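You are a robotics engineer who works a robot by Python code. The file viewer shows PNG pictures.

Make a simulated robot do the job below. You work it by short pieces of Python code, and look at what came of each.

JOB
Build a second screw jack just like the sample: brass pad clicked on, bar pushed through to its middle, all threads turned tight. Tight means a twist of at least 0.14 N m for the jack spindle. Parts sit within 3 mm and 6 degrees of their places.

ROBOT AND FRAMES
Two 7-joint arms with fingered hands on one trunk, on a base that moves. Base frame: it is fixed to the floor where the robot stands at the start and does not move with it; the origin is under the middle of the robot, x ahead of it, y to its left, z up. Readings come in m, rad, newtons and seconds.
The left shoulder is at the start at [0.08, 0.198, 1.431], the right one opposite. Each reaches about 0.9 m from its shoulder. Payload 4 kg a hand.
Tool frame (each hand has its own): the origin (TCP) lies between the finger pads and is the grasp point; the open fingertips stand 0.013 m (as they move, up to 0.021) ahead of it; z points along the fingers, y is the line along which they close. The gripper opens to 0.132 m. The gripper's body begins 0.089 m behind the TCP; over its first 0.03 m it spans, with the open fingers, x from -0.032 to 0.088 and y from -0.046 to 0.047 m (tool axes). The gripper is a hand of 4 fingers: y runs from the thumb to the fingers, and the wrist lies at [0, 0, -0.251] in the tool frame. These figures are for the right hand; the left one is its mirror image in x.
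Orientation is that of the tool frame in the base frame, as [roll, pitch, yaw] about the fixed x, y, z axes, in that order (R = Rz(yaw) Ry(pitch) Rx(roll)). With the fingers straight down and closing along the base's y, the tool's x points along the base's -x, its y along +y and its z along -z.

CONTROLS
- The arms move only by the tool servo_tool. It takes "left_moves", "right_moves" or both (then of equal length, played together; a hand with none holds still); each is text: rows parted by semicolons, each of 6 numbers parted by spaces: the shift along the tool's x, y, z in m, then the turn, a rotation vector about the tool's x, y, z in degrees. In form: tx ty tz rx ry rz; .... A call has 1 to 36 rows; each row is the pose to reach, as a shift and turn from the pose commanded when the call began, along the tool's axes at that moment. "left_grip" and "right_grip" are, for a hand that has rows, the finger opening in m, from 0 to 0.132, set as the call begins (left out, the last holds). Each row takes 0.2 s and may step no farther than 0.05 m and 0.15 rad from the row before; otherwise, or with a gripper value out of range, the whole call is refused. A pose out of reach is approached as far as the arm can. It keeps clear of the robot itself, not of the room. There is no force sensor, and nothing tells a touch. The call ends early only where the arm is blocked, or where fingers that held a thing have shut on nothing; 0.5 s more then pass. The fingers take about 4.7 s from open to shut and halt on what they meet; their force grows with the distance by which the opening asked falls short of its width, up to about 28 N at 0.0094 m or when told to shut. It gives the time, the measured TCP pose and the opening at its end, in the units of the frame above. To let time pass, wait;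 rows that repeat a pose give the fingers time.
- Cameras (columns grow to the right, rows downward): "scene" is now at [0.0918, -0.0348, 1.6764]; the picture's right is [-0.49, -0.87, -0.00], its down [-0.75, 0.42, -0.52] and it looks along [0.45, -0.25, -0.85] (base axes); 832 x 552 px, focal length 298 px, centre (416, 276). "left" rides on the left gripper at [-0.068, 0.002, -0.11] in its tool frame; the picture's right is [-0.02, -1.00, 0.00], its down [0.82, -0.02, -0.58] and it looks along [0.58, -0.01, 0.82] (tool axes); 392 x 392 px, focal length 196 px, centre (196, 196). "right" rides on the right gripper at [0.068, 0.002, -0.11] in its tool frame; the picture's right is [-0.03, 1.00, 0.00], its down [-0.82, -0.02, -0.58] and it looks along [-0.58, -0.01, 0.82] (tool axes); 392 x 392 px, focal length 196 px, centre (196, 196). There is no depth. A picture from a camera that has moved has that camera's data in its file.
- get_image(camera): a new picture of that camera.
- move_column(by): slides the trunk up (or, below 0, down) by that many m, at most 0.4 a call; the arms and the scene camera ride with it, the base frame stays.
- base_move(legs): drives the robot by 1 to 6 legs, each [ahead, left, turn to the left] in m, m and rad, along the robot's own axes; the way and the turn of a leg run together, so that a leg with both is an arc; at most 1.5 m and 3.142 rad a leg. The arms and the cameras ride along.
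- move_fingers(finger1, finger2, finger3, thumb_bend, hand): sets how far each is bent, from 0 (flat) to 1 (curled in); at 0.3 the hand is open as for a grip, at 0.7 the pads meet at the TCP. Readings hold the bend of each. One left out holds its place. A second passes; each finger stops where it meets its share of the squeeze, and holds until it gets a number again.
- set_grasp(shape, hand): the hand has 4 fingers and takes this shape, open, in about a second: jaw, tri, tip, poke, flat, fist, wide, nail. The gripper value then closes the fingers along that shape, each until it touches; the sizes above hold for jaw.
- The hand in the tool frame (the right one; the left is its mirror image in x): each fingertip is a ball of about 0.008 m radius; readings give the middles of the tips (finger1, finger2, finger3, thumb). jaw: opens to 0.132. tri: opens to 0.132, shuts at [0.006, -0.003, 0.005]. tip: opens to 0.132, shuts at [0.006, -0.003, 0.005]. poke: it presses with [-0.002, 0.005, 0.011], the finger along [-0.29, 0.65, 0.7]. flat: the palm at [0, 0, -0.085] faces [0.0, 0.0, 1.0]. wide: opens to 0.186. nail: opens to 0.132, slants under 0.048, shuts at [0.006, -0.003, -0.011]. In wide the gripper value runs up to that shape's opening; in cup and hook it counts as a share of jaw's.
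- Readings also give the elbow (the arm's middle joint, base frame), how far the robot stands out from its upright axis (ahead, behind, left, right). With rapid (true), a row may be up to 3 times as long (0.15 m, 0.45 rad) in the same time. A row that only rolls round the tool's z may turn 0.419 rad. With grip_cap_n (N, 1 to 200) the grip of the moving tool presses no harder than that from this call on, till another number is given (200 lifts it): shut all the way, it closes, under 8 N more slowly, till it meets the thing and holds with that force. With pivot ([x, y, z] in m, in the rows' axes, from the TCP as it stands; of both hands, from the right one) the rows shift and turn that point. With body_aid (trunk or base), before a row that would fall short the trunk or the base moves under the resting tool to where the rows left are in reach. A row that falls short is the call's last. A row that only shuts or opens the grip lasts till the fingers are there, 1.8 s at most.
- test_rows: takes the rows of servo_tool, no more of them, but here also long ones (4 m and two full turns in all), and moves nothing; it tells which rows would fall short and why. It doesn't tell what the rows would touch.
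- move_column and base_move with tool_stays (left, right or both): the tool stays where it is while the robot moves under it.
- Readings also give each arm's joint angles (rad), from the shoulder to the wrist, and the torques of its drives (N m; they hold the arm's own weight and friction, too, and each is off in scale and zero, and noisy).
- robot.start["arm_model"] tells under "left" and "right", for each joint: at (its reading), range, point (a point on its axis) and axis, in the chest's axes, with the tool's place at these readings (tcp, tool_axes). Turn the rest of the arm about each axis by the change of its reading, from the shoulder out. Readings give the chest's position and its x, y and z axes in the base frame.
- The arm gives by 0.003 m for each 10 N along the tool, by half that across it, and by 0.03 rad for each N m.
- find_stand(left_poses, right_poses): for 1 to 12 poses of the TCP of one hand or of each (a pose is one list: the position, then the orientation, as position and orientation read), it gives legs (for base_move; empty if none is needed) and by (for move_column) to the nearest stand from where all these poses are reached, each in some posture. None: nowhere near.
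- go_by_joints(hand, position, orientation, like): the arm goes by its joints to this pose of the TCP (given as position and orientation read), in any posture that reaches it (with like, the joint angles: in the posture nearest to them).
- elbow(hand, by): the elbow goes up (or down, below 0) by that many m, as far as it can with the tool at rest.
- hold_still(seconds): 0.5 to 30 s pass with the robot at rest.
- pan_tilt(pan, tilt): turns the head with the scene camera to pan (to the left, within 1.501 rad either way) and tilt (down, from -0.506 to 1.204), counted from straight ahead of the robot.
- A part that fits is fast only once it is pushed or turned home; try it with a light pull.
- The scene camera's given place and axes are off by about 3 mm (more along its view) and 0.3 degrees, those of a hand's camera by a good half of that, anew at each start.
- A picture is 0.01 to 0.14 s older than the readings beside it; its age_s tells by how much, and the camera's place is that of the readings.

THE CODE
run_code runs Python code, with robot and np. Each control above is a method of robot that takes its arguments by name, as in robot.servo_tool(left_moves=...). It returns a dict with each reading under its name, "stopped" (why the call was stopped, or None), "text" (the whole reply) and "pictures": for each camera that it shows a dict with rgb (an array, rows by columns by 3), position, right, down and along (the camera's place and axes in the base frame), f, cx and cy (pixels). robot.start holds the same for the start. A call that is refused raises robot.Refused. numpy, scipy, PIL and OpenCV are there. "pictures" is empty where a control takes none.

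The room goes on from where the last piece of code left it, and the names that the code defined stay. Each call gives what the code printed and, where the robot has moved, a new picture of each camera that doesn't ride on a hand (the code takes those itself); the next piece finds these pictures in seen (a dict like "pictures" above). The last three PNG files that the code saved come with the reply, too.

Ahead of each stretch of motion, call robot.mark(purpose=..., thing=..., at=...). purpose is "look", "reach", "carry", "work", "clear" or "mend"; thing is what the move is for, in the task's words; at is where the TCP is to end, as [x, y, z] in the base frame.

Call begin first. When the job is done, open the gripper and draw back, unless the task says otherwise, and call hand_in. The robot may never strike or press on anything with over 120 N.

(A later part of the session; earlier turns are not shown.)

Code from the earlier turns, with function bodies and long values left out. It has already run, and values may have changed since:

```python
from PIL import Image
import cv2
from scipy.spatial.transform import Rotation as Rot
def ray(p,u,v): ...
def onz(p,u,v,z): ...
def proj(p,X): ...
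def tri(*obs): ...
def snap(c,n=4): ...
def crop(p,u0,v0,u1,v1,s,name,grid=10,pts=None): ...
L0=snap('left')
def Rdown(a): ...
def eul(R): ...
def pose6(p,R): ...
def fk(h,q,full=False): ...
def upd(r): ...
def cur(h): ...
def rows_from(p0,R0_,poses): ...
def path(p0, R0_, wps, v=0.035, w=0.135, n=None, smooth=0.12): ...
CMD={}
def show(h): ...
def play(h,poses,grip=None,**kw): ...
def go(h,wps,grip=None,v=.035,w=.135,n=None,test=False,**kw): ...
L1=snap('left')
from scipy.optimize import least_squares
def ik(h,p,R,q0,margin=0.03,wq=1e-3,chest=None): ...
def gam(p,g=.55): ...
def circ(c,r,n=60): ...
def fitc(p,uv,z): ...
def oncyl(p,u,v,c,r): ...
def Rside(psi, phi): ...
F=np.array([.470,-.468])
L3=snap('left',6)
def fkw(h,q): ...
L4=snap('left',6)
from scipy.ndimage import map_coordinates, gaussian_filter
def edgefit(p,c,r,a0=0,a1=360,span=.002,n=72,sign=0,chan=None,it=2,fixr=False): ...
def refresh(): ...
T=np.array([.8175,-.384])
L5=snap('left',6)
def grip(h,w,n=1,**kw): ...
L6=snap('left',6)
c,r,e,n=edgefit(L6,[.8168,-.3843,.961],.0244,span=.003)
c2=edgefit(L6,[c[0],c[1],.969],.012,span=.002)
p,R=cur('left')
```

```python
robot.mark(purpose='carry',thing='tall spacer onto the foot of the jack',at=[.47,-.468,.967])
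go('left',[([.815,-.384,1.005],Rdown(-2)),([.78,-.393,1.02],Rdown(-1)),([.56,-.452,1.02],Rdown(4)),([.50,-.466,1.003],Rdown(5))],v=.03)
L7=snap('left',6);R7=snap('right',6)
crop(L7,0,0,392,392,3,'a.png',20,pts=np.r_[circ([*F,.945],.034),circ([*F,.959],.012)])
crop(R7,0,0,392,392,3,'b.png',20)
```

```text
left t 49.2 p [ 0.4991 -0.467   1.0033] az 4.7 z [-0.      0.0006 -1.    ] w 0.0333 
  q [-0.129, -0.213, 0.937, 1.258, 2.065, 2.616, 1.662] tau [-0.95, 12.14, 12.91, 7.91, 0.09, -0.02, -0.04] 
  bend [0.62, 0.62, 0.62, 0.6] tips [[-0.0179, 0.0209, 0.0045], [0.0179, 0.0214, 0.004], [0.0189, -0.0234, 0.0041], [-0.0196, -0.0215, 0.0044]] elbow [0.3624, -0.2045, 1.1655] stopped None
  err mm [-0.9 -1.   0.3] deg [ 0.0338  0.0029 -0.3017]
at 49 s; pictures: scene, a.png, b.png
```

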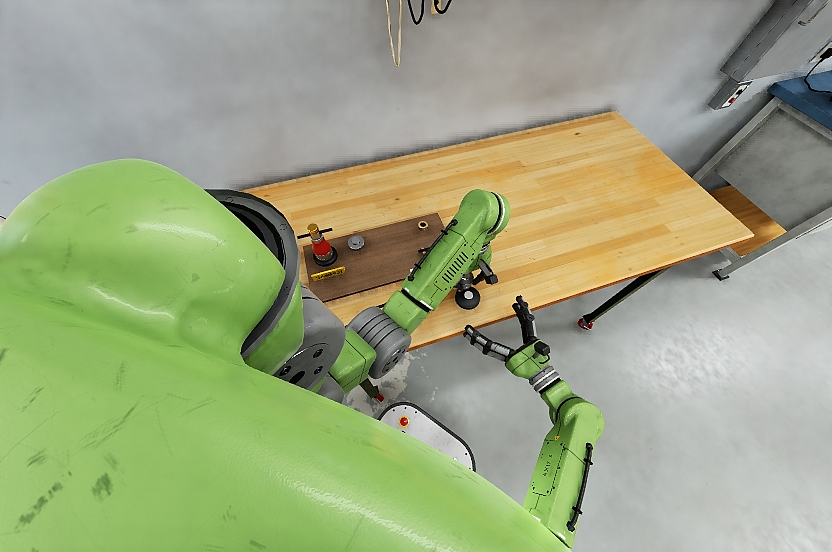

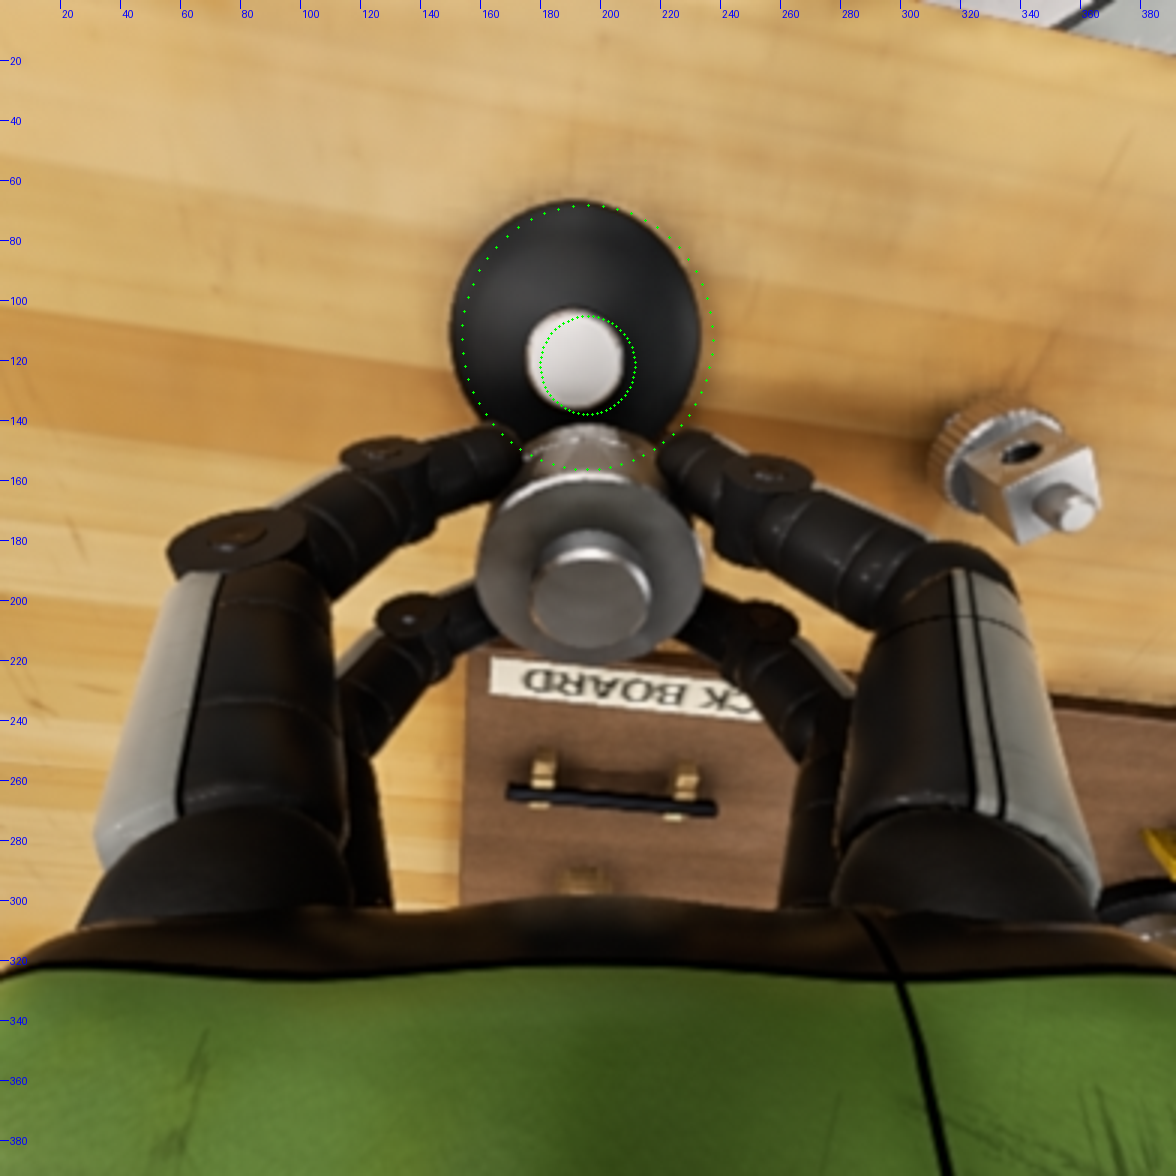

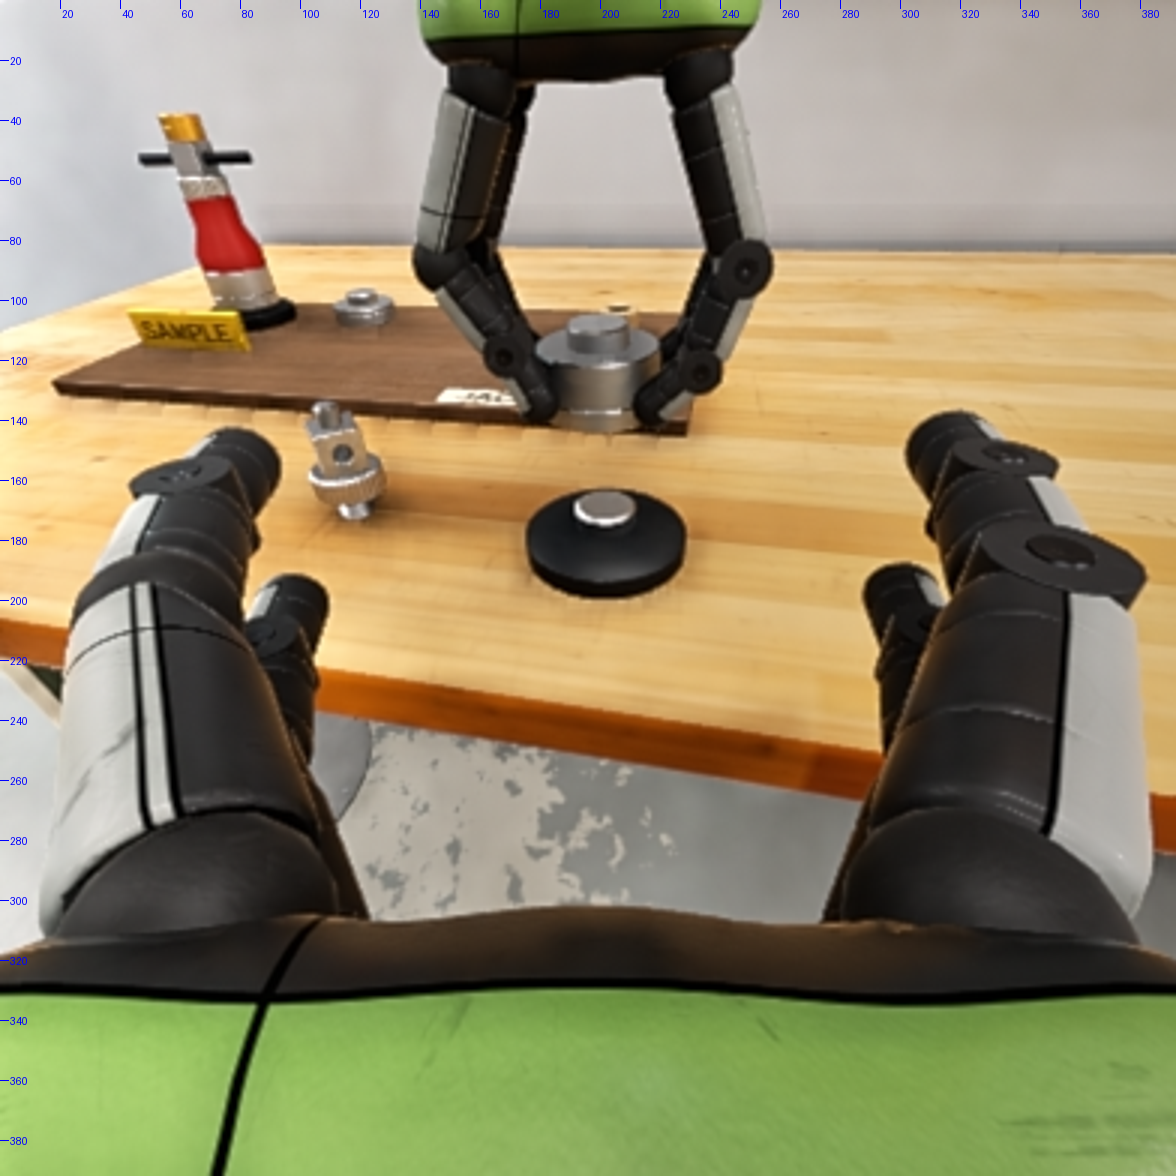

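```python
p,R=cur('left')
for z in(.957,.959,.961):
    c,r,e=fitc(L7,[(175.7,119),(208,119),(192,103),(192,136.5)],z);print(edgefit(L7,c,r,span=.0015))
for z in(.943,.945,.947):
    c,r,e=fitc(L7,[(150,111),(233.7,111),(192,66.5)],z);print(edgefit(L7,c,r,a0=70,a1=290))
for dz in(.005,.007,.009):
    c,r,e,n=edgefit(L7,p+[0,0,dz],.0243,span=.002);c2=edgefit(L7,c+[0,0,.008],.012,span=.0015);print(dz,c-p,r,e,c2[0]-p,c2[1])
crop(L7,140,60,250,230,7,'a.png',10,pts=np.r_[circ(p+[-.0005,0,.007],.024),circ(p+[-.0005,0,-.017],.024)])
crop(L7,295,120,380,195,12,'b.png',10)
crop(R7,90,95,240,205,8,'c.png',10,pts=np.r_[circ(p+[-.0005,0,.007],.024),circ(p+[-.0005,0,-.017],.024),circ([.469,-.4713,.945],.034),circ([.469,-.4713,.959],.012)])
```

```text
(array([ 0.4694, -0.4715,  0.957 ]), np.float64(0.012091495503663919), np.float64(0.0001394869111774463), 72)
(array([ 0.4689, -0.4715,  0.959 ]), np.float64(0.011936112041365706), np.float64(0.00013992991797911938), 72)
(array([ 0.4684, -0.4715,  0.961 ]), np.float64(0.011782440069070428), np.float64(0.00014094771094496153), 72)
(array([ 0.47  , -0.4714,  0.943 ]), np.float64(0.03445887059735047), np.float64(9.916552501980369e-05), 72)
(array([ 0.4695, -0.4714,  0.945 ]), np.float64(0.03404936197974236), np.float64(9.671083652256635e-05), 72)
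(array([ 0.469 , -0.4714,  0.947 ]), np.float64(0.03365004382687883), np.float64(9.441867413746002e-05), 72)
0.005 [0.0029 0.0025 0.005 ] 0.024531304859689684 0.00022388421877511666 [0.0022 0.0026 0.013 ] 0.01254412896286397
0.007 [0.0016 0.0025 0.007 ] 0.024161474167931116 0.00025237797119229133 [0.0007 0.0025 0.015 ] 0.012282822500384573
0.009 [0.0003 0.0023 0.009 ] 0.023712842663980258 0.00027722931651736303 [-0.0008  0.0023  0.017 ] 0.012024095908696403
at 49 s; pictures: a.png, b.png, c.png
```

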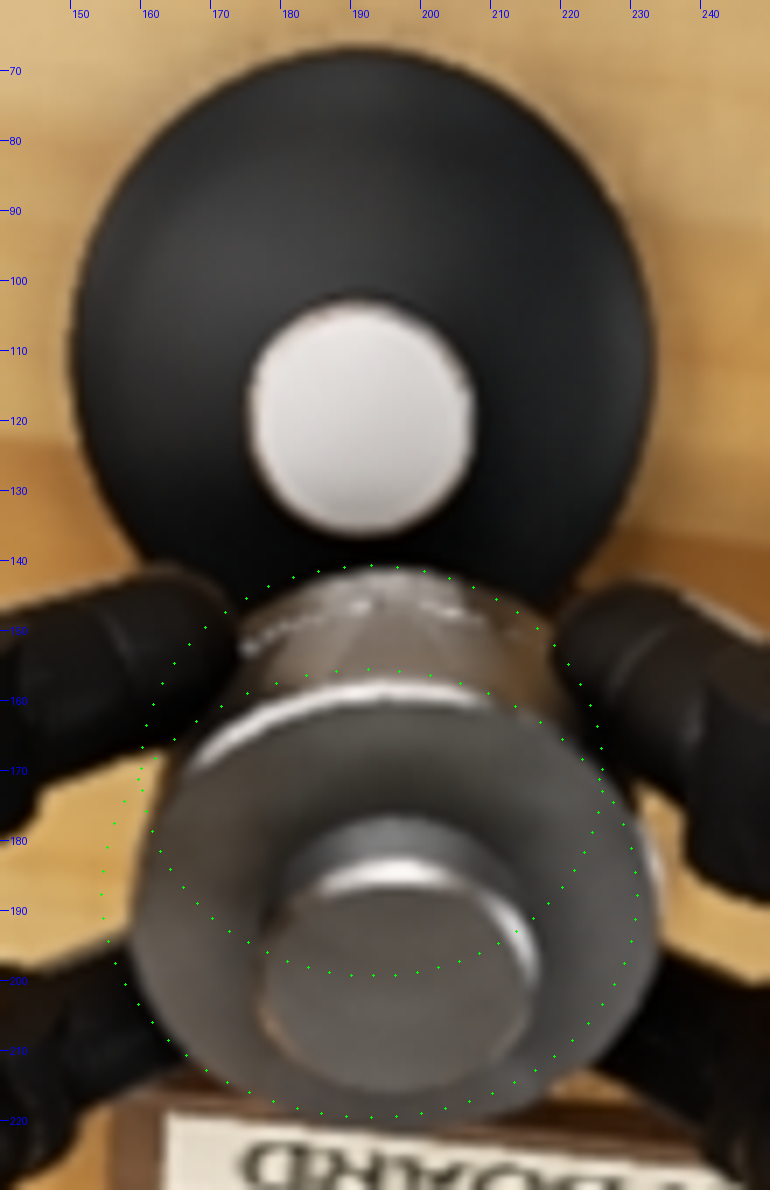

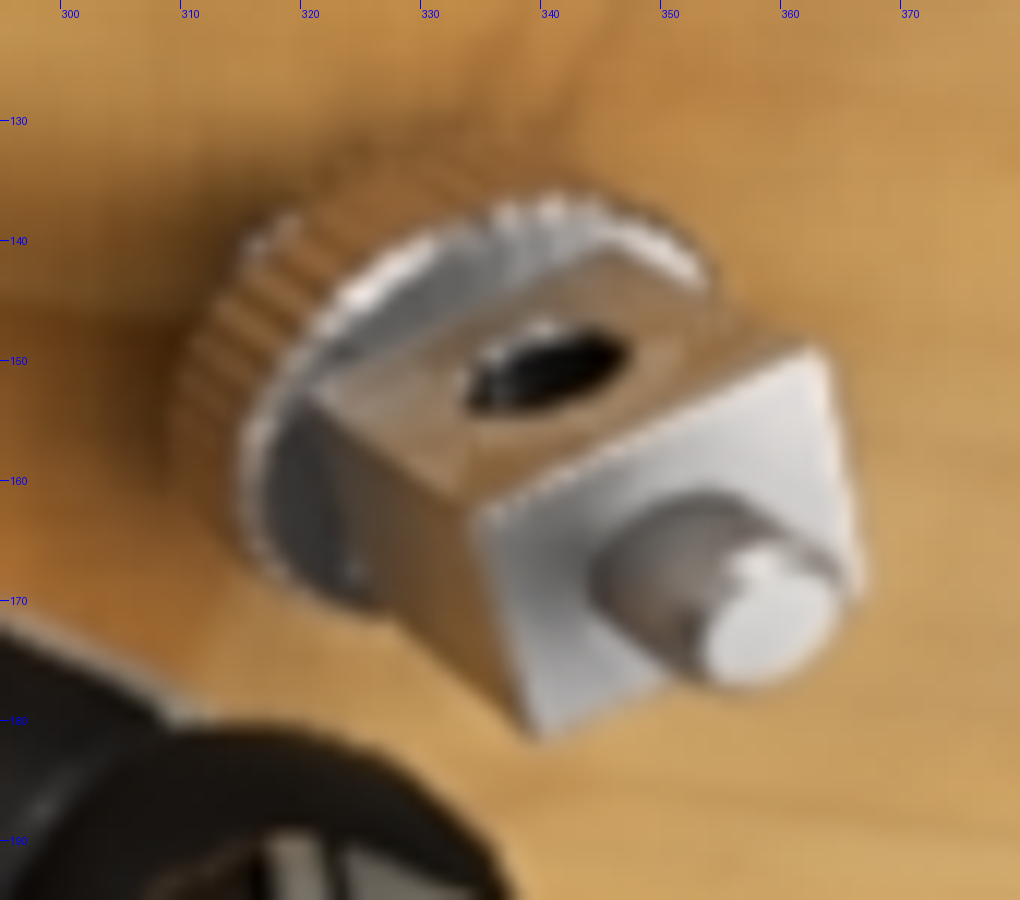

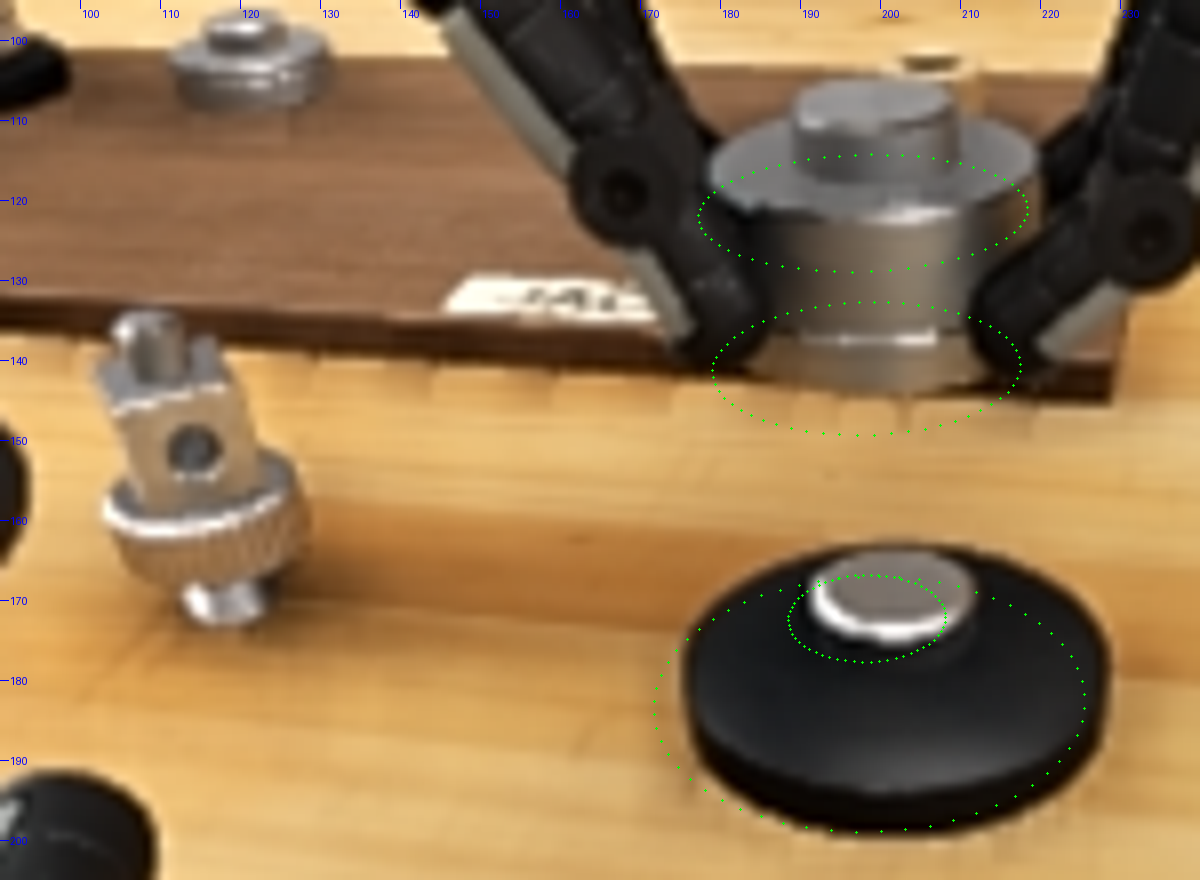

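```python
CT={}
for h in('left','right'):
    p0=np.array(robot.start[h+'_position']);Rr=Rot.from_euler('xyz',robot.start[h+'_orientation']).as_matrix();P=robot.start['pictures'][h]
    C=Rot.from_matrix(np.stack([P['right'],P['down'],P['along']],1)).as_matrix()
    CT[h]=(Rr.T@(P['position']-p0),Rr.T@C);print(CT[h])
def tcp_of(h,P):
    C=Rot.from_matrix(np.stack([P['right'],P['down'],P['along']],1)).as_matrix();R=C@CT[h][1].T
    return P['position']-R@CT[h][0],R
for P in(L4,L5,L6,L7):print(tcp_of('left',P)[0],tcp_of('left',P)[1][:,2])
pc,Rc=CMD['left']
go('left',[(pc+[-.026,-.006,-.015],Rc),(pc+[-.0308,-.0069,-.025],Rc)],v=.015)
L8=snap('left',6);R8=snap('right',6)
p,R=tcp_of('left',L8);print(p,R[:,2])
c,r,e,n=edgefit(L8,p+[0,0,.008],.0243,span=.002);print('spacer',c,r,e,edgefit(L8,c+[0,0,.008],.012,span=.0015))
for z in(.943,.945):print('foot',edgefit(L8,[.4693,-.4715,z],.034,a0=130,a1=240,fixr=True))
crop(L8,130,95,260,230,7,'a.png',10,pts=np.r_[circ(c,.024),circ(c-[0,0,.024],.024),circ([c[0],c[1],.945],.034)])
crop(R8,150,110,260,205,10,'b.png',10)
```

```text
(array([-0.0668,  0.0052, -0.1086]), array([[-0.0232,  0.8156,  0.5782],
       [-0.9997, -0.0188, -0.0136],
       [-0.0002, -0.5783,  0.8158]]))
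(array([ 0.0676, -0.0007, -0.1099]), array([[-0.0268, -0.818 , -0.5747],
       [ 0.9996, -0.0213, -0.0164],
       [ 0.0012, -0.5749,  0.8182]]))
[ 0.8577 -0.3326  0.9845] [ 0.0017  0.0024 -1.    ]
[ 0.8143 -0.3802  0.955 ] [-0.0047 -0.0038 -1.    ]
[ 0.8136 -0.3804  0.9539] [-0.0043 -0.0063 -1.    ]
[ 0.4958 -0.4617  1.0044] [-0.0019  0.0019 -1.    ]
left t 51.4 p [ 0.4686 -0.4734  0.9775] az 4.7 z [-0.002   0.0004 -1.    ] w 0.0334 
  q [-0.208, -0.201, 0.815, 1.333, 2.133, 2.534, 1.808] tau [0.29, 11.27, 12.95, 7.2, -0.02, 0.06, -0.08] 
  bend [0.62, 0.62, 0.62, 0.6] tips [[-0.0179, 0.0209, 0.0045], [0.0179, 0.0214, 0.004], [0.0189, -0.0234, 0.0041], [-0.0196, -0.0215, 0.0044]] elbow [0.3528, -0.1975, 1.1511] stopped None
  err mm [-0.6 -0.5 -0.5] deg [ 0.0241  0.1171 -0.3018]
[ 0.4645 -0.4692  0.9788] [-0.0028 -0.0001 -1.    ]
spacer [ 0.4667 -0.4719  0.9868] 0.024029513256572363 0.00020948131140910604 (array([ 0.4669, -0.4722,  0.9948]), np.float64(0.012013924400383296), np.float64(0.00014491804647269544), 72)
foot (array([ 0.4684, -0.4722,  0.943 ]), 0.034, np.float64(0.00016702965686970703), 72)
foot (array([ 0.468 , -0.4722,  0.945 ]), 0.034, np.float64(0.00020406235630476485), 72)
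at 51 s; pictures: scene, a.png, b.png
```

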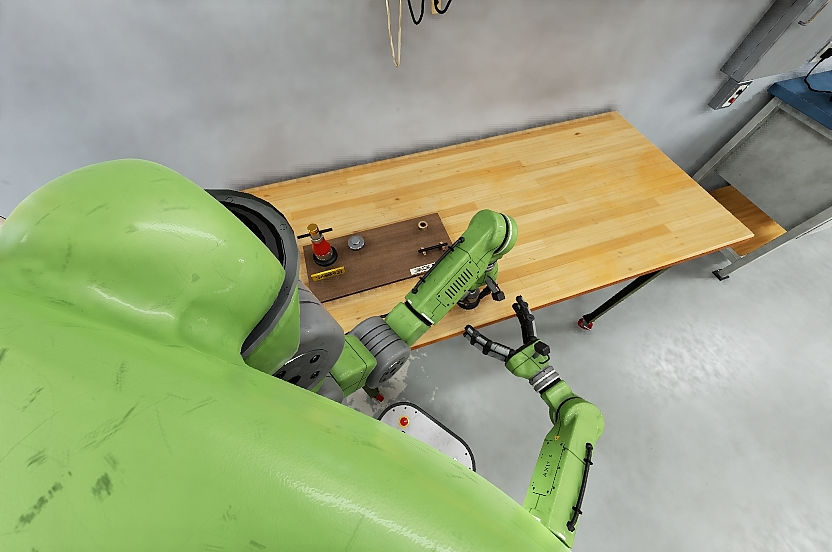

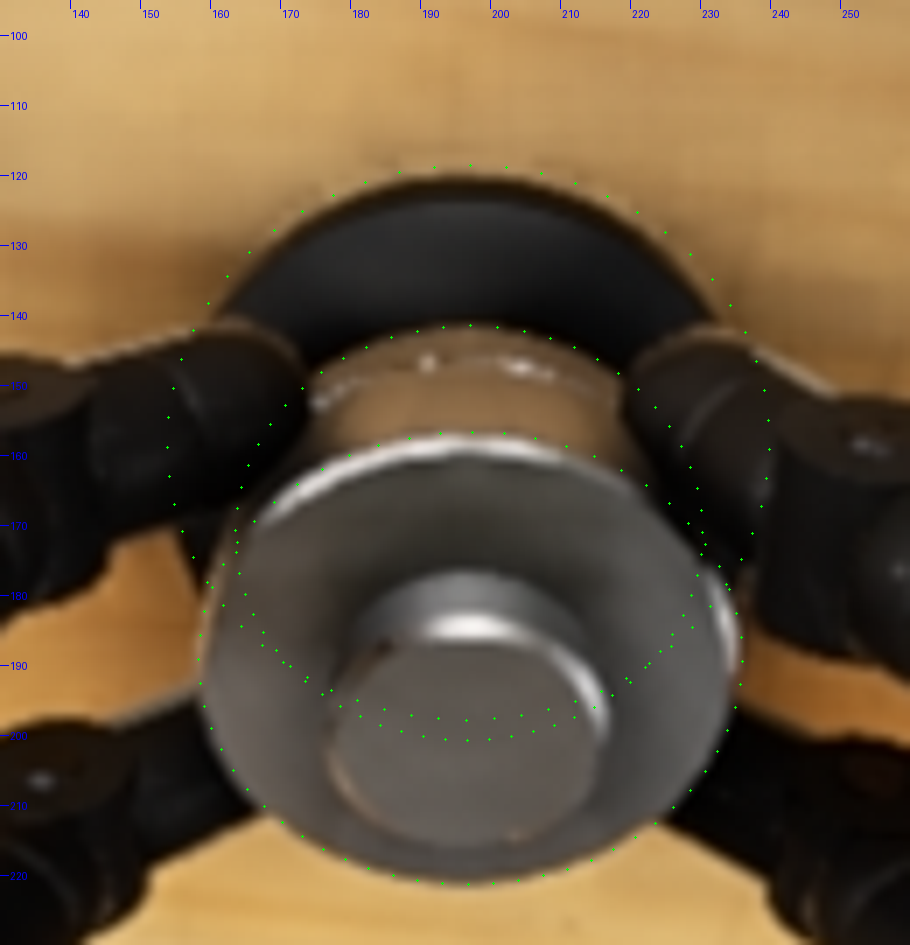

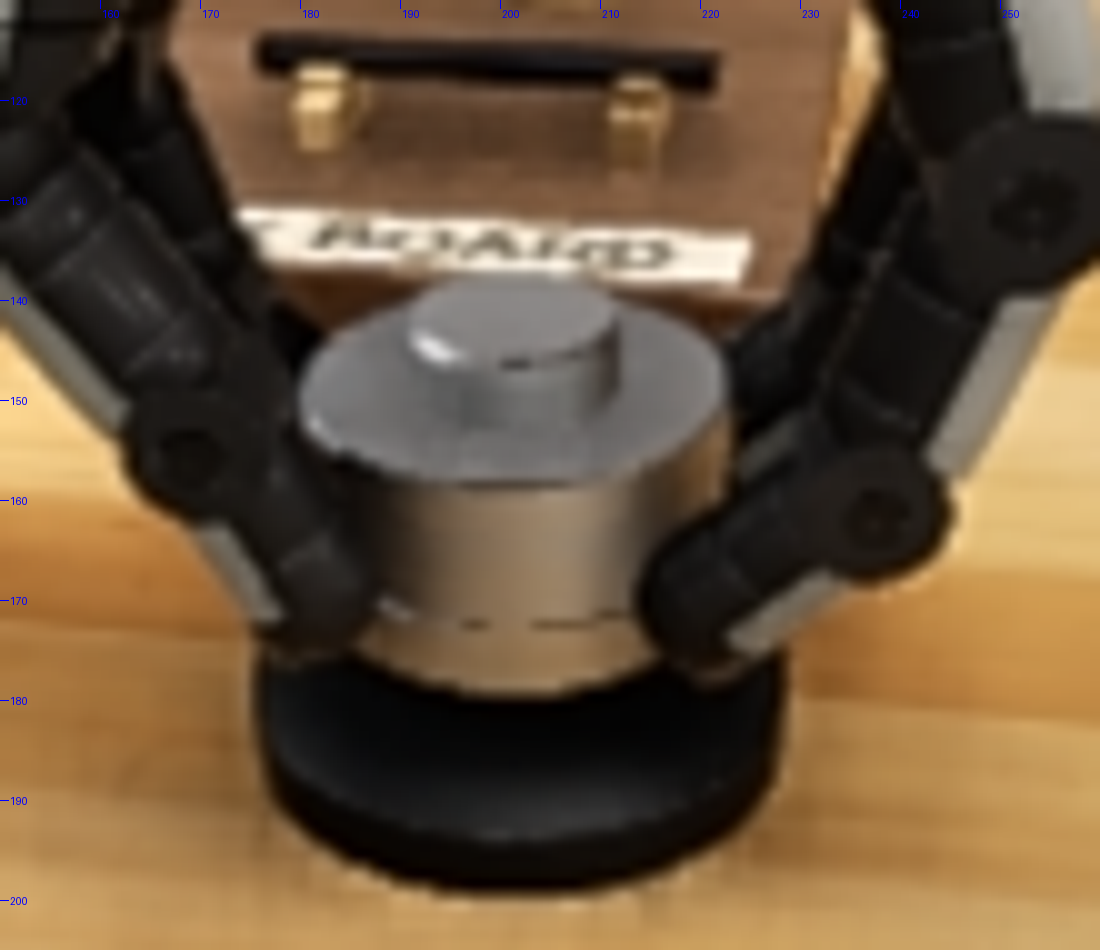

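```python
CT['left']=(np.array([-.068,.002,-.11]),CT['left'][1]);CT['right']=(np.array([.068,.002,-.11]),CT['right'][1])
for P,m in zip((L4,L5,L6,L7,L8),([0.8609,-0.3341,0.9843],[0.8174,-0.3845,0.9545],[0.817,-0.3849,0.9529],[0.4991,-0.467,1.0033],[0.4686,-0.4734,0.9775])):
    p,R=tcp_of('left',P);print(p,p-m)
    if P is not L4:
        for dz in(.007,.009):
            c,r,e,n=edgefit(P,p+[0,0,dz],.0243,span=.002);c2=edgefit(P,c+[0,0,.008],.012,span=.0015);print('   ',R.T@(c-p),'%.4f'%r,R.T@(c2[0]-p),'%.4f'%c2[1])
print(edgefit(L8,[.4696,-.472,.937],.034,a0=140,a1=230,fixr=True,span=.001),edgefit(L7,[.4696,-.4715,.937],.034,a0=150,a1=220,fixr=True,span=.001))
```

```text
[ 0.8608 -0.334   0.9831] [-0.0001  0.0001 -0.0012]
[ 0.8154 -0.3834  0.9536] [-0.002   0.0011 -0.0009]
    [ 0.0018  0.0013 -0.007 ] 0.0244 [ 0.0016  0.0014 -0.015 ] 0.0121
    [ 0.0004  0.0013 -0.009 ] 0.0239 [ 0.0001  0.0014 -0.017 ] 0.0119
[ 0.8147 -0.3836  0.9525] [-0.0023  0.0013 -0.0004]
    [ 0.0028  0.0003 -0.007 ] 0.0246 [ 0.0027  0.0003 -0.015 ] 0.0123
    [ 0.0015  0.0004 -0.009 ] 0.0242 [ 0.0012  0.0003 -0.017 ] 0.0121
[ 0.4973 -0.4647  1.003 ] [-0.0018  0.0023 -0.0003]
    [ 0.0029  0.0001 -0.007 ] 0.0246 [ 0.0027 -0.     -0.015 ] 0.0123
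    [ 0.0024  0.0001 -0.009 ] 0.0238 [ 0.0012  0.     -0.017 ] 0.0121
[ 0.466  -0.4723  0.9774] [-0.0026  0.0011 -0.0001]
    [ 0.0026  0.     -0.007 ] 0.0245 [ 0.0027 -0.0001 -0.015 ] 0.0123
    [ 0.0013  0.     -0.009 ] 0.0239 [ 0.0012 -0.     -0.017 ] 0.0121
(array([ 0.4697, -0.472 ,  0.937 ]), 0.034, np.float64(8.068165994593035e-05), 72) (array([ 0.4696, -0.4716,  0.937 ]), 0.034, np.float64(5.9572567072910254e-05), 72)
at 51 s; pictures: none, as the robot has not moved
```

```python
def rel(h,offs,grip=None,yaw=None,**kw):
    pc,Rc=CMD.get(h) or cur(h);CMD[h]=(pc,Rc)
    yaw=yaw if yaw is not None else [0]*len(offs)
    return play(h,[(pc+np.array(o),Rot.from_euler('z',a,degrees=True).as_matrix()@Rc) for o,a in zip(offs,yaw)],grip,**kw)
rel('left',[[.0023,.0002,-.001],[.0023,.0002,-.004],[.0023,.0002,-.007],[.0023,.0002,-.010],[.0023,.0002,-.0125],[.0023,.0002,-.0145]])
L9=snap('left',6);R9=snap('right',6)
p,R=tcp_of('left',L9);print(p,R[:,2])
c,r,e,n=edgefit(L9,p+[0,0,.009],.0243,span=.002);print('spacer',c,r,e,edgefit(L9,c+[0,0,.008],.012,span=.0015))
print('foot',edgefit(L9,[.4696,-.472,.937],.034,a0=140,a1=230,fixr=True,span=.0015))
crop(L9,130,95,260,230,7,'a.png',10,pts=np.r_[circ(c,.024),circ(c-[0,0,.024],.024),circ([c[0],c[1],.945],.034)])
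crop(gam(R9),150,110,260,205,10,'b.png',10)
```

```text
left t 53.1 p [ 0.4699 -0.4732  0.968 ] az 4.7 z [ 0.     -0.0006 -1.    ] w 0.033 
  q [-0.201, -0.18, 0.764, 1.339, 2.171, 2.484, 1.84] tau [-0.35, 7.59, 9.17, 4.54, -0.04, -0.16, -0.13] 
  bend [0.62, 0.62, 0.62, 0.6] tips [[-0.0179, 0.0209, 0.0045], [0.0179, 0.0214, 0.004], [0.0189, -0.0234, 0.0041], [-0.0196, -0.0215, 0.0044]] elbow [0.3527, -0.1968, 1.146] stopped None
  err mm [-1.6 -0.5  4.5] deg [-0.0338 -0.0029 -0.3017]
[ 0.4694 -0.472   0.967 ] [-0.0017 -0.0012 -1.    ]
spacer [ 0.471  -0.4719  0.976 ] 0.024150038155111835 0.00012146198636099614 (array([ 0.471 , -0.4718,  0.984 ]), np.float64(0.012073676617942999), np.float64(0.00014604994134462517), 72)
foot (array([ 0.471 , -0.4719,  0.937 ]), 0.034, np.float64(6.405206295016092e-05), 72)
at 53 s; pictures: scene, a.png, b.png
```

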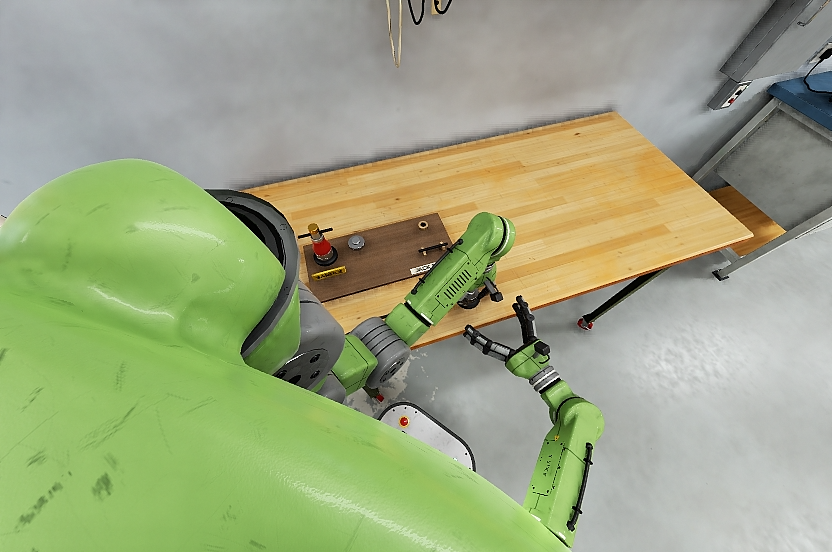

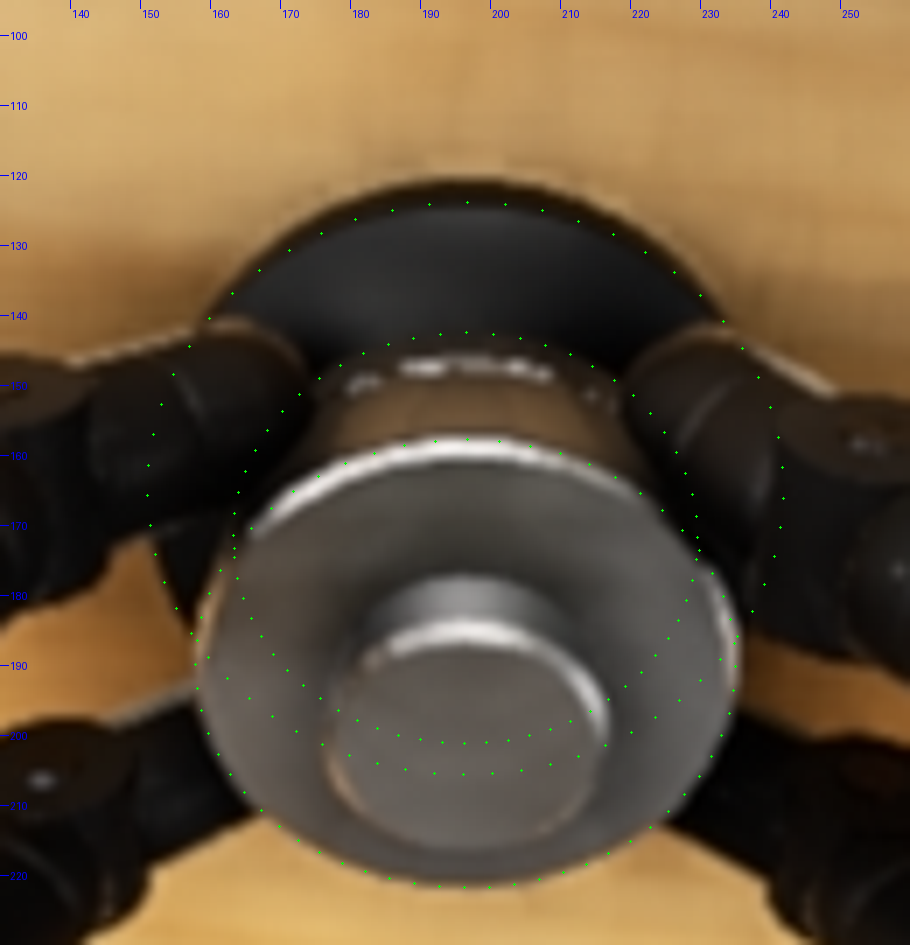

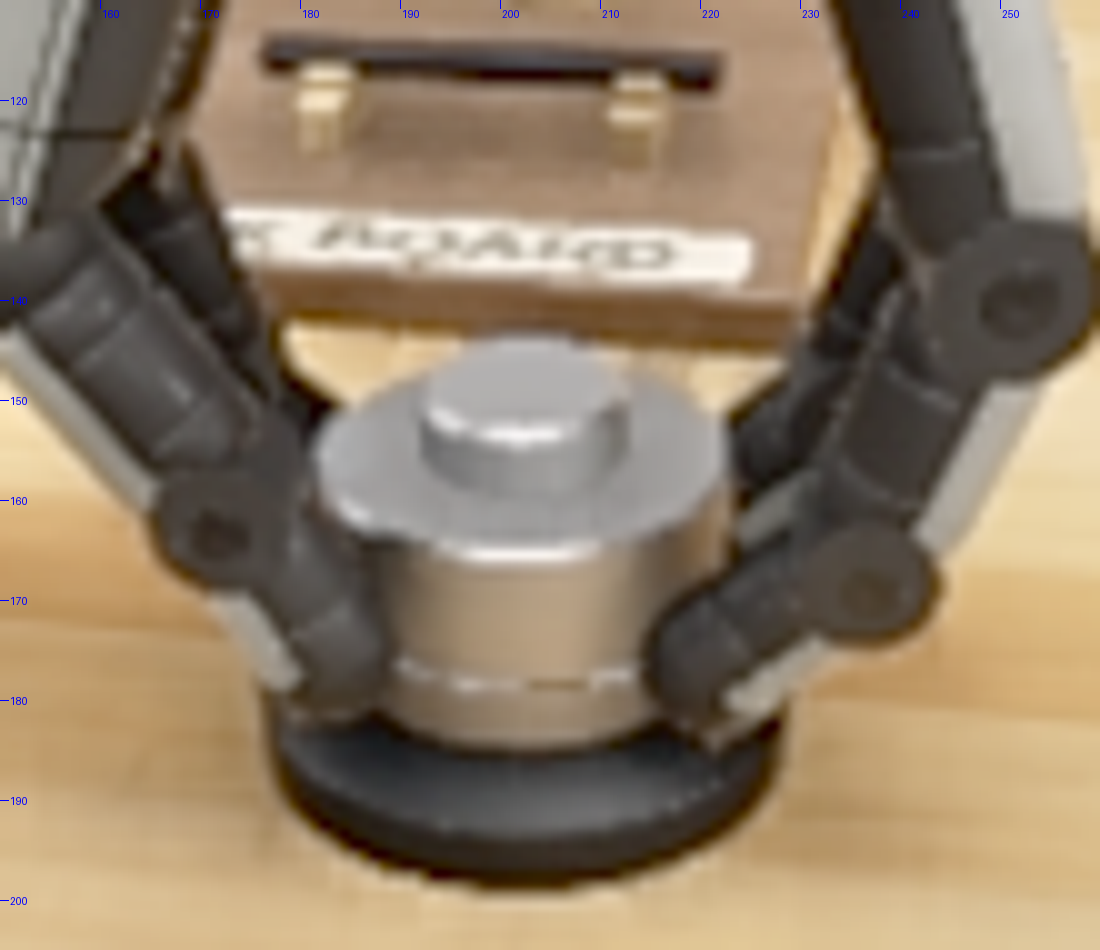

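```python
robot.mark(purpose='work',thing='light pull on the tall spacer',at=[.47,-.473,.972])
rel('left',[[0,0,.004],[0,0,.009]])
L10=snap('left',6);R10=snap('right',6)
p,R=tcp_of('left',L10);print(p,R[:,2])
def side(ps,u0,v0,u1,v1,s,name,g=1):
    a=np.concatenate([gam(P,g)['rgb'][v0:v1,u0:u1] for P in ps],1)
    Image.fromarray(a).resize((a.shape[1]*s,a.shape[0]*s),Image.BICUBIC).save(name)
side([R9,R10],165,130,240,205,9,'a.png',.6)
side([L9,L10],145,105,250,230,6,'b.png',.6)
```

```text
left t 54.0 p [ 0.4704 -0.4741  0.9716] az 4.7 z [-0.0009 -0.0007 -1.    ] w 0.0328 
  q [-0.201, -0.19, 0.785, 1.339, 2.154, 2.506, 1.822] tau [-0.25, 11.38, 12.41, 7.81, -0.06, -0.13, -0.11] 
  bend [0.62, 0.62, 0.62, 0.6] tips [[-0.0179, 0.0209, 0.0045], [0.0179, 0.0214, 0.004], [0.0189, -0.0234, 0.0041], [-0.0196, -0.0215, 0.0044]] elbow [0.3501, -0.1998, 1.1491] stopped None
  err mm [-1.1 -1.4 -0.9] deg [-0.0387  0.0542 -0.3017]
[ 0.4683 -0.4714  0.9685] [-0.0041 -0.001  -1.    ]
at 54 s; pictures: scene, a.png, b.png
```

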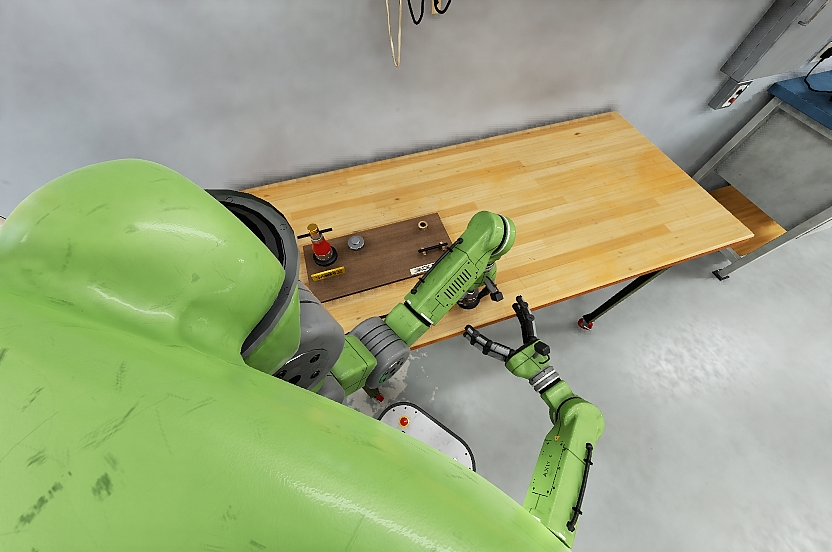

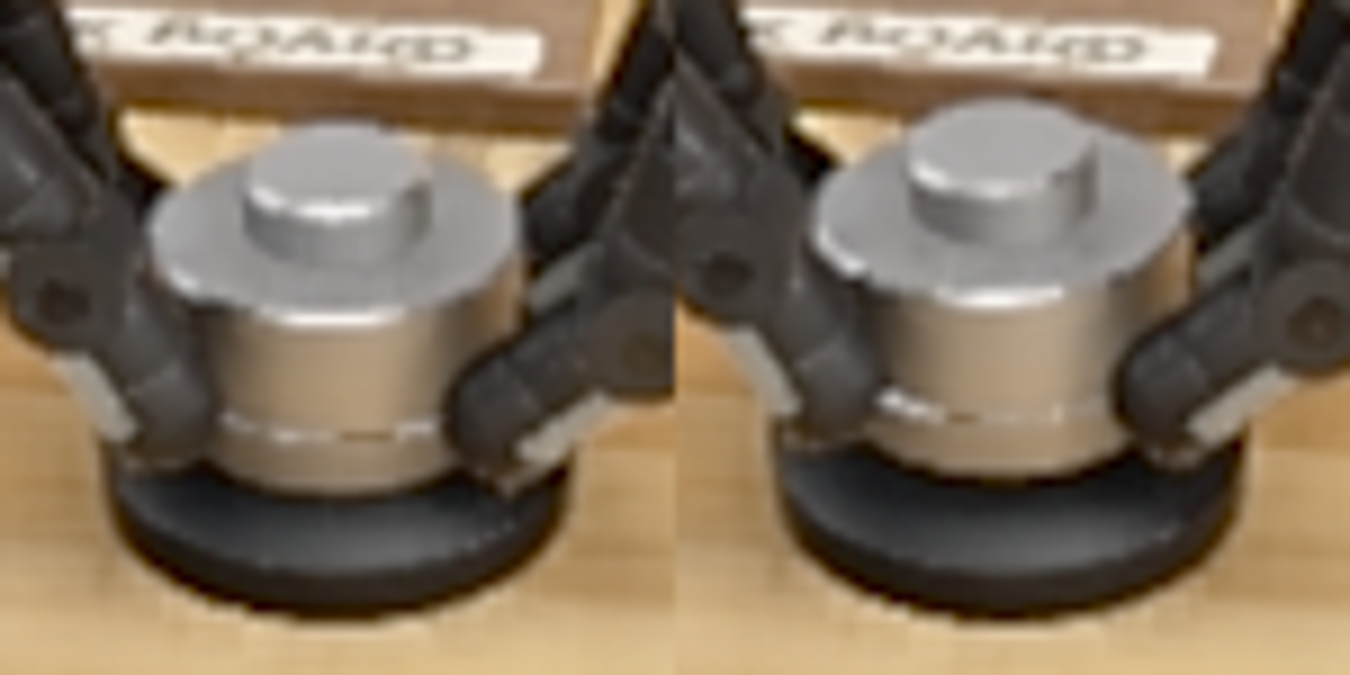

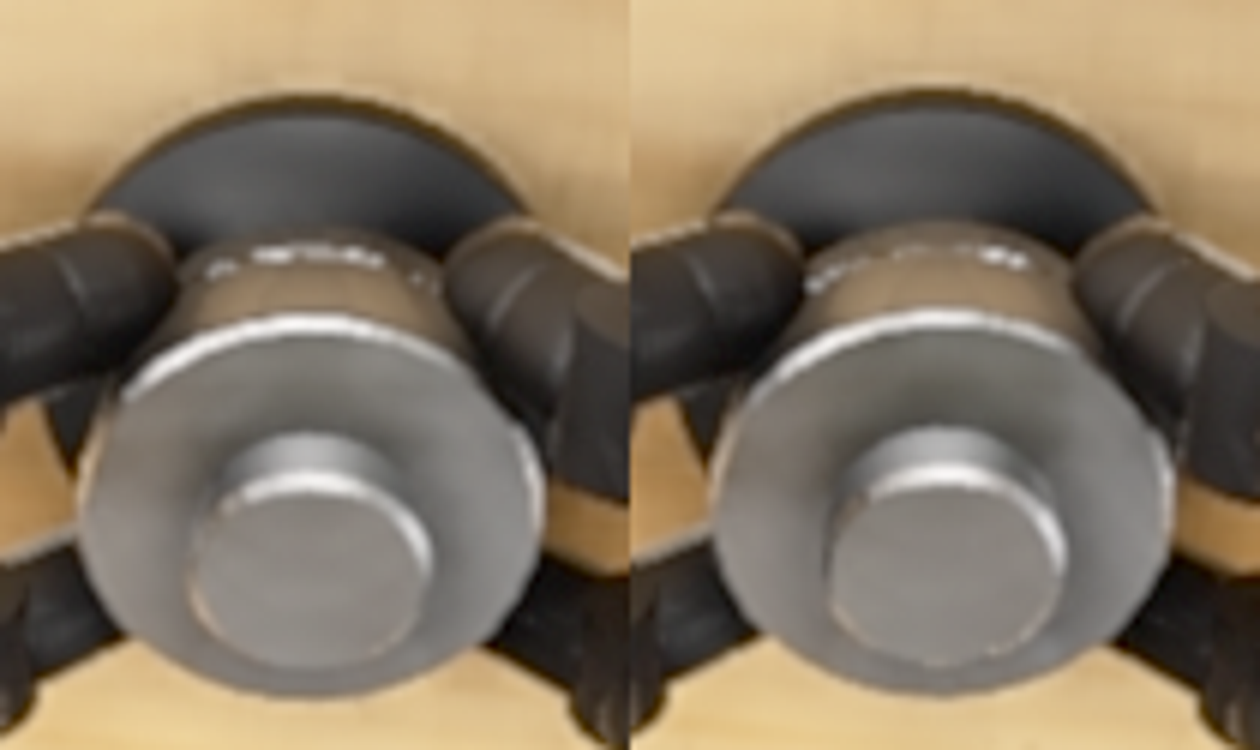

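```python
robot.mark(purpose='work',thing='press the tall spacer home on the foot',at=[.47,-.473,.967])
rel('left',[[0,0,-.004],[0,0,-.009],[0,0,-.0125]])
L11=snap('left',6);R11=snap('right',6)
def shift(Pa,Pb,u0,v0,u1,v1):
    a=cv2.cvtColor(Pa['rgb'],cv2.COLOR_RGB2GRAY).astype(np.float32);b=cv2.cvtColor(Pb['rgb'],cv2.COLOR_RGB2GRAY).astype(np.float32)
    W=np.array([[1,0,u0],[0,1,v0]],np.float32)
    cc,W=cv2.findTransformECC(a[v0:v1,u0:u1].copy(),b,W,cv2.MOTION_TRANSLATION,(3,100,1e-6),None,3)
    return np.array([W[0,2]-u0,W[1,2]-v0,cc])
for Pb in(R10,R11):
    print('stud',shift(R9,Pb,188,146,216,168),'foot',shift(R9,Pb,174,188,232,203),'bg',shift(R9,Pb,100,130,130,176))
side([R9,R11],165,130,240,205,9,'a.png',.6)
```

```text
left t 55.1 p [ 0.471  -0.4738  0.9675] az 4.8 z [-0.0006 -0.0047 -1.    ] w 0.0331 
  q [-0.201, -0.175, 0.756, 1.342, 2.175, 2.477, 1.845] tau [-0.36, 5.99, 6.94, 3.33, -0.02, -0.32, -0.12] 
  bend [0.63, 0.62, 0.62, 0.6] tips [[-0.0179, 0.0209, 0.0045], [0.0179, 0.0214, 0.004], [0.0189, -0.0234, 0.0041], [-0.0196, -0.0215, 0.0044]] elbow [0.3506, -0.2002, 1.1465] stopped None
  err mm [-0.5 -1.1  7.5] deg [-0.2671  0.0347 -0.2443]
stud [-1.1588 -2.2995  0.937 ] foot [-0.2729  0.0788  0.9983] bg [-0.3836  0.099   0.9775]
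stud [0.6072 0.3309 0.9554] foot [ 0.678  -0.1116  0.9989] bg [0.6382 0.165  0.9854]
at 55 s; pictures: scene, a.png
```

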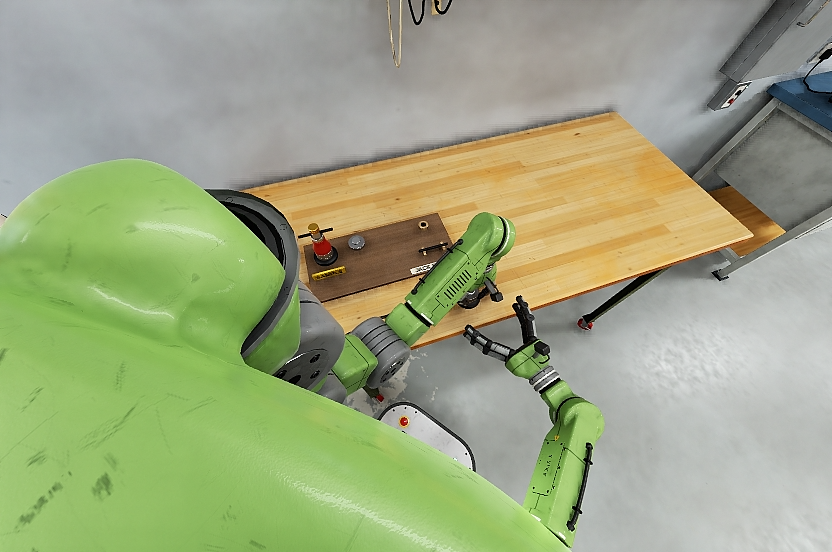

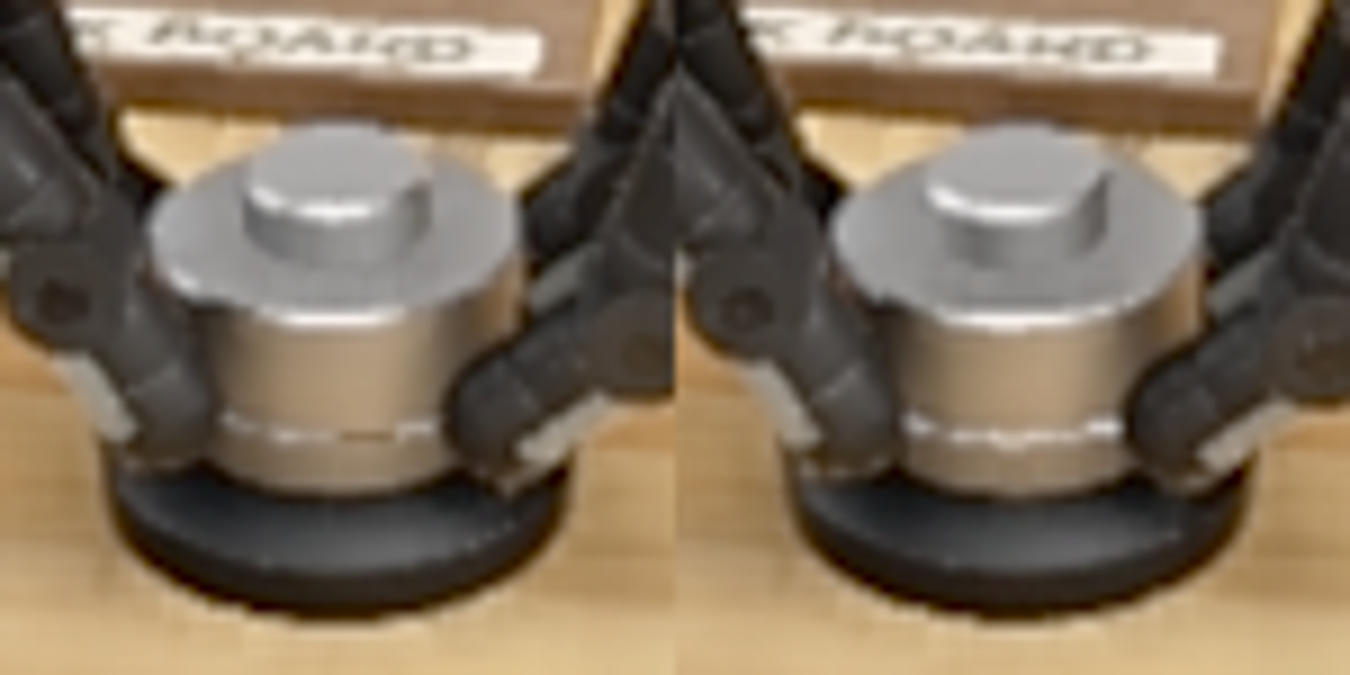

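```python
print(fitc(L0,[(280/3,240/3),(262/3,175/3),(215/3,117/3),(255/3,305/3)],.937))
print(fitc(L1,[(998/3,370/3),(1015/3,325/3),(1050/3,295/3),(1008/3,400/3)],.937))
for z in(.983,.987):print(fitc(L0,[(0,120/3),(70/3,170/3),(120/3,270/3),(95/3,332/3),(30/3,337/3)],z))
pc,Rc=CMD['left']
B=np.array([.512,.052])
pre=[(pc+[0,0,z],Rc) for z in(.005,.007,.0075,.008)]
ps=pre+path(pre[-1][0],Rc,[(pc+[.004,0,.06],Rc),([.52,-.42,1.04],Rc),([.565,-.25,1.04],Rc),([.565,-.08,1.035],Rc),([.53,.04,1.02],Rc),([*(B+[.005,0]),1.012],Rc)],v=.04)
print(len(ps),robot.test_rows(left_moves=rows_from(pc,Rc,ps+[(np.r_[B,.954],Rc)]))['text'])
```

```text
(array([0.5126, 0.0465, 0.937 ]), np.float64(0.022349856244786467), np.float64(5.554094819663853e-05))
(array([0.5132, 0.0468, 0.937 ]), np.float64(0.022734454276398575), np.float64(0.0002051773745515744))
(array([0.5115, 0.0482, 0.983 ]), np.float64(0.016477253368681617), np.float64(0.00014924617904912724))
(array([0.5119, 0.0448, 0.987 ]), np.float64(0.015889829006176966), np.float64(0.00014392545965343306))
21 left hand would fall short: row 12, 13, 14, 15, 16, 17, 18, 19, 20, 21, 22 (row 12: the arm would meet the robot's body; short by 0.009 m and 0.0 rad; another posture of the arm reaches the last pose; with body_aid the robot looks for a place from which the rows are in reach)
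left fingertips at the last pose, as now bent (base frame): [[0.496, 0.029, 0.949], [0.532, 0.031, 0.949], [0.528, 0.076, 0.949], [0.492, 0.071, 0.949]]
at 55 s; pictures: scene
```

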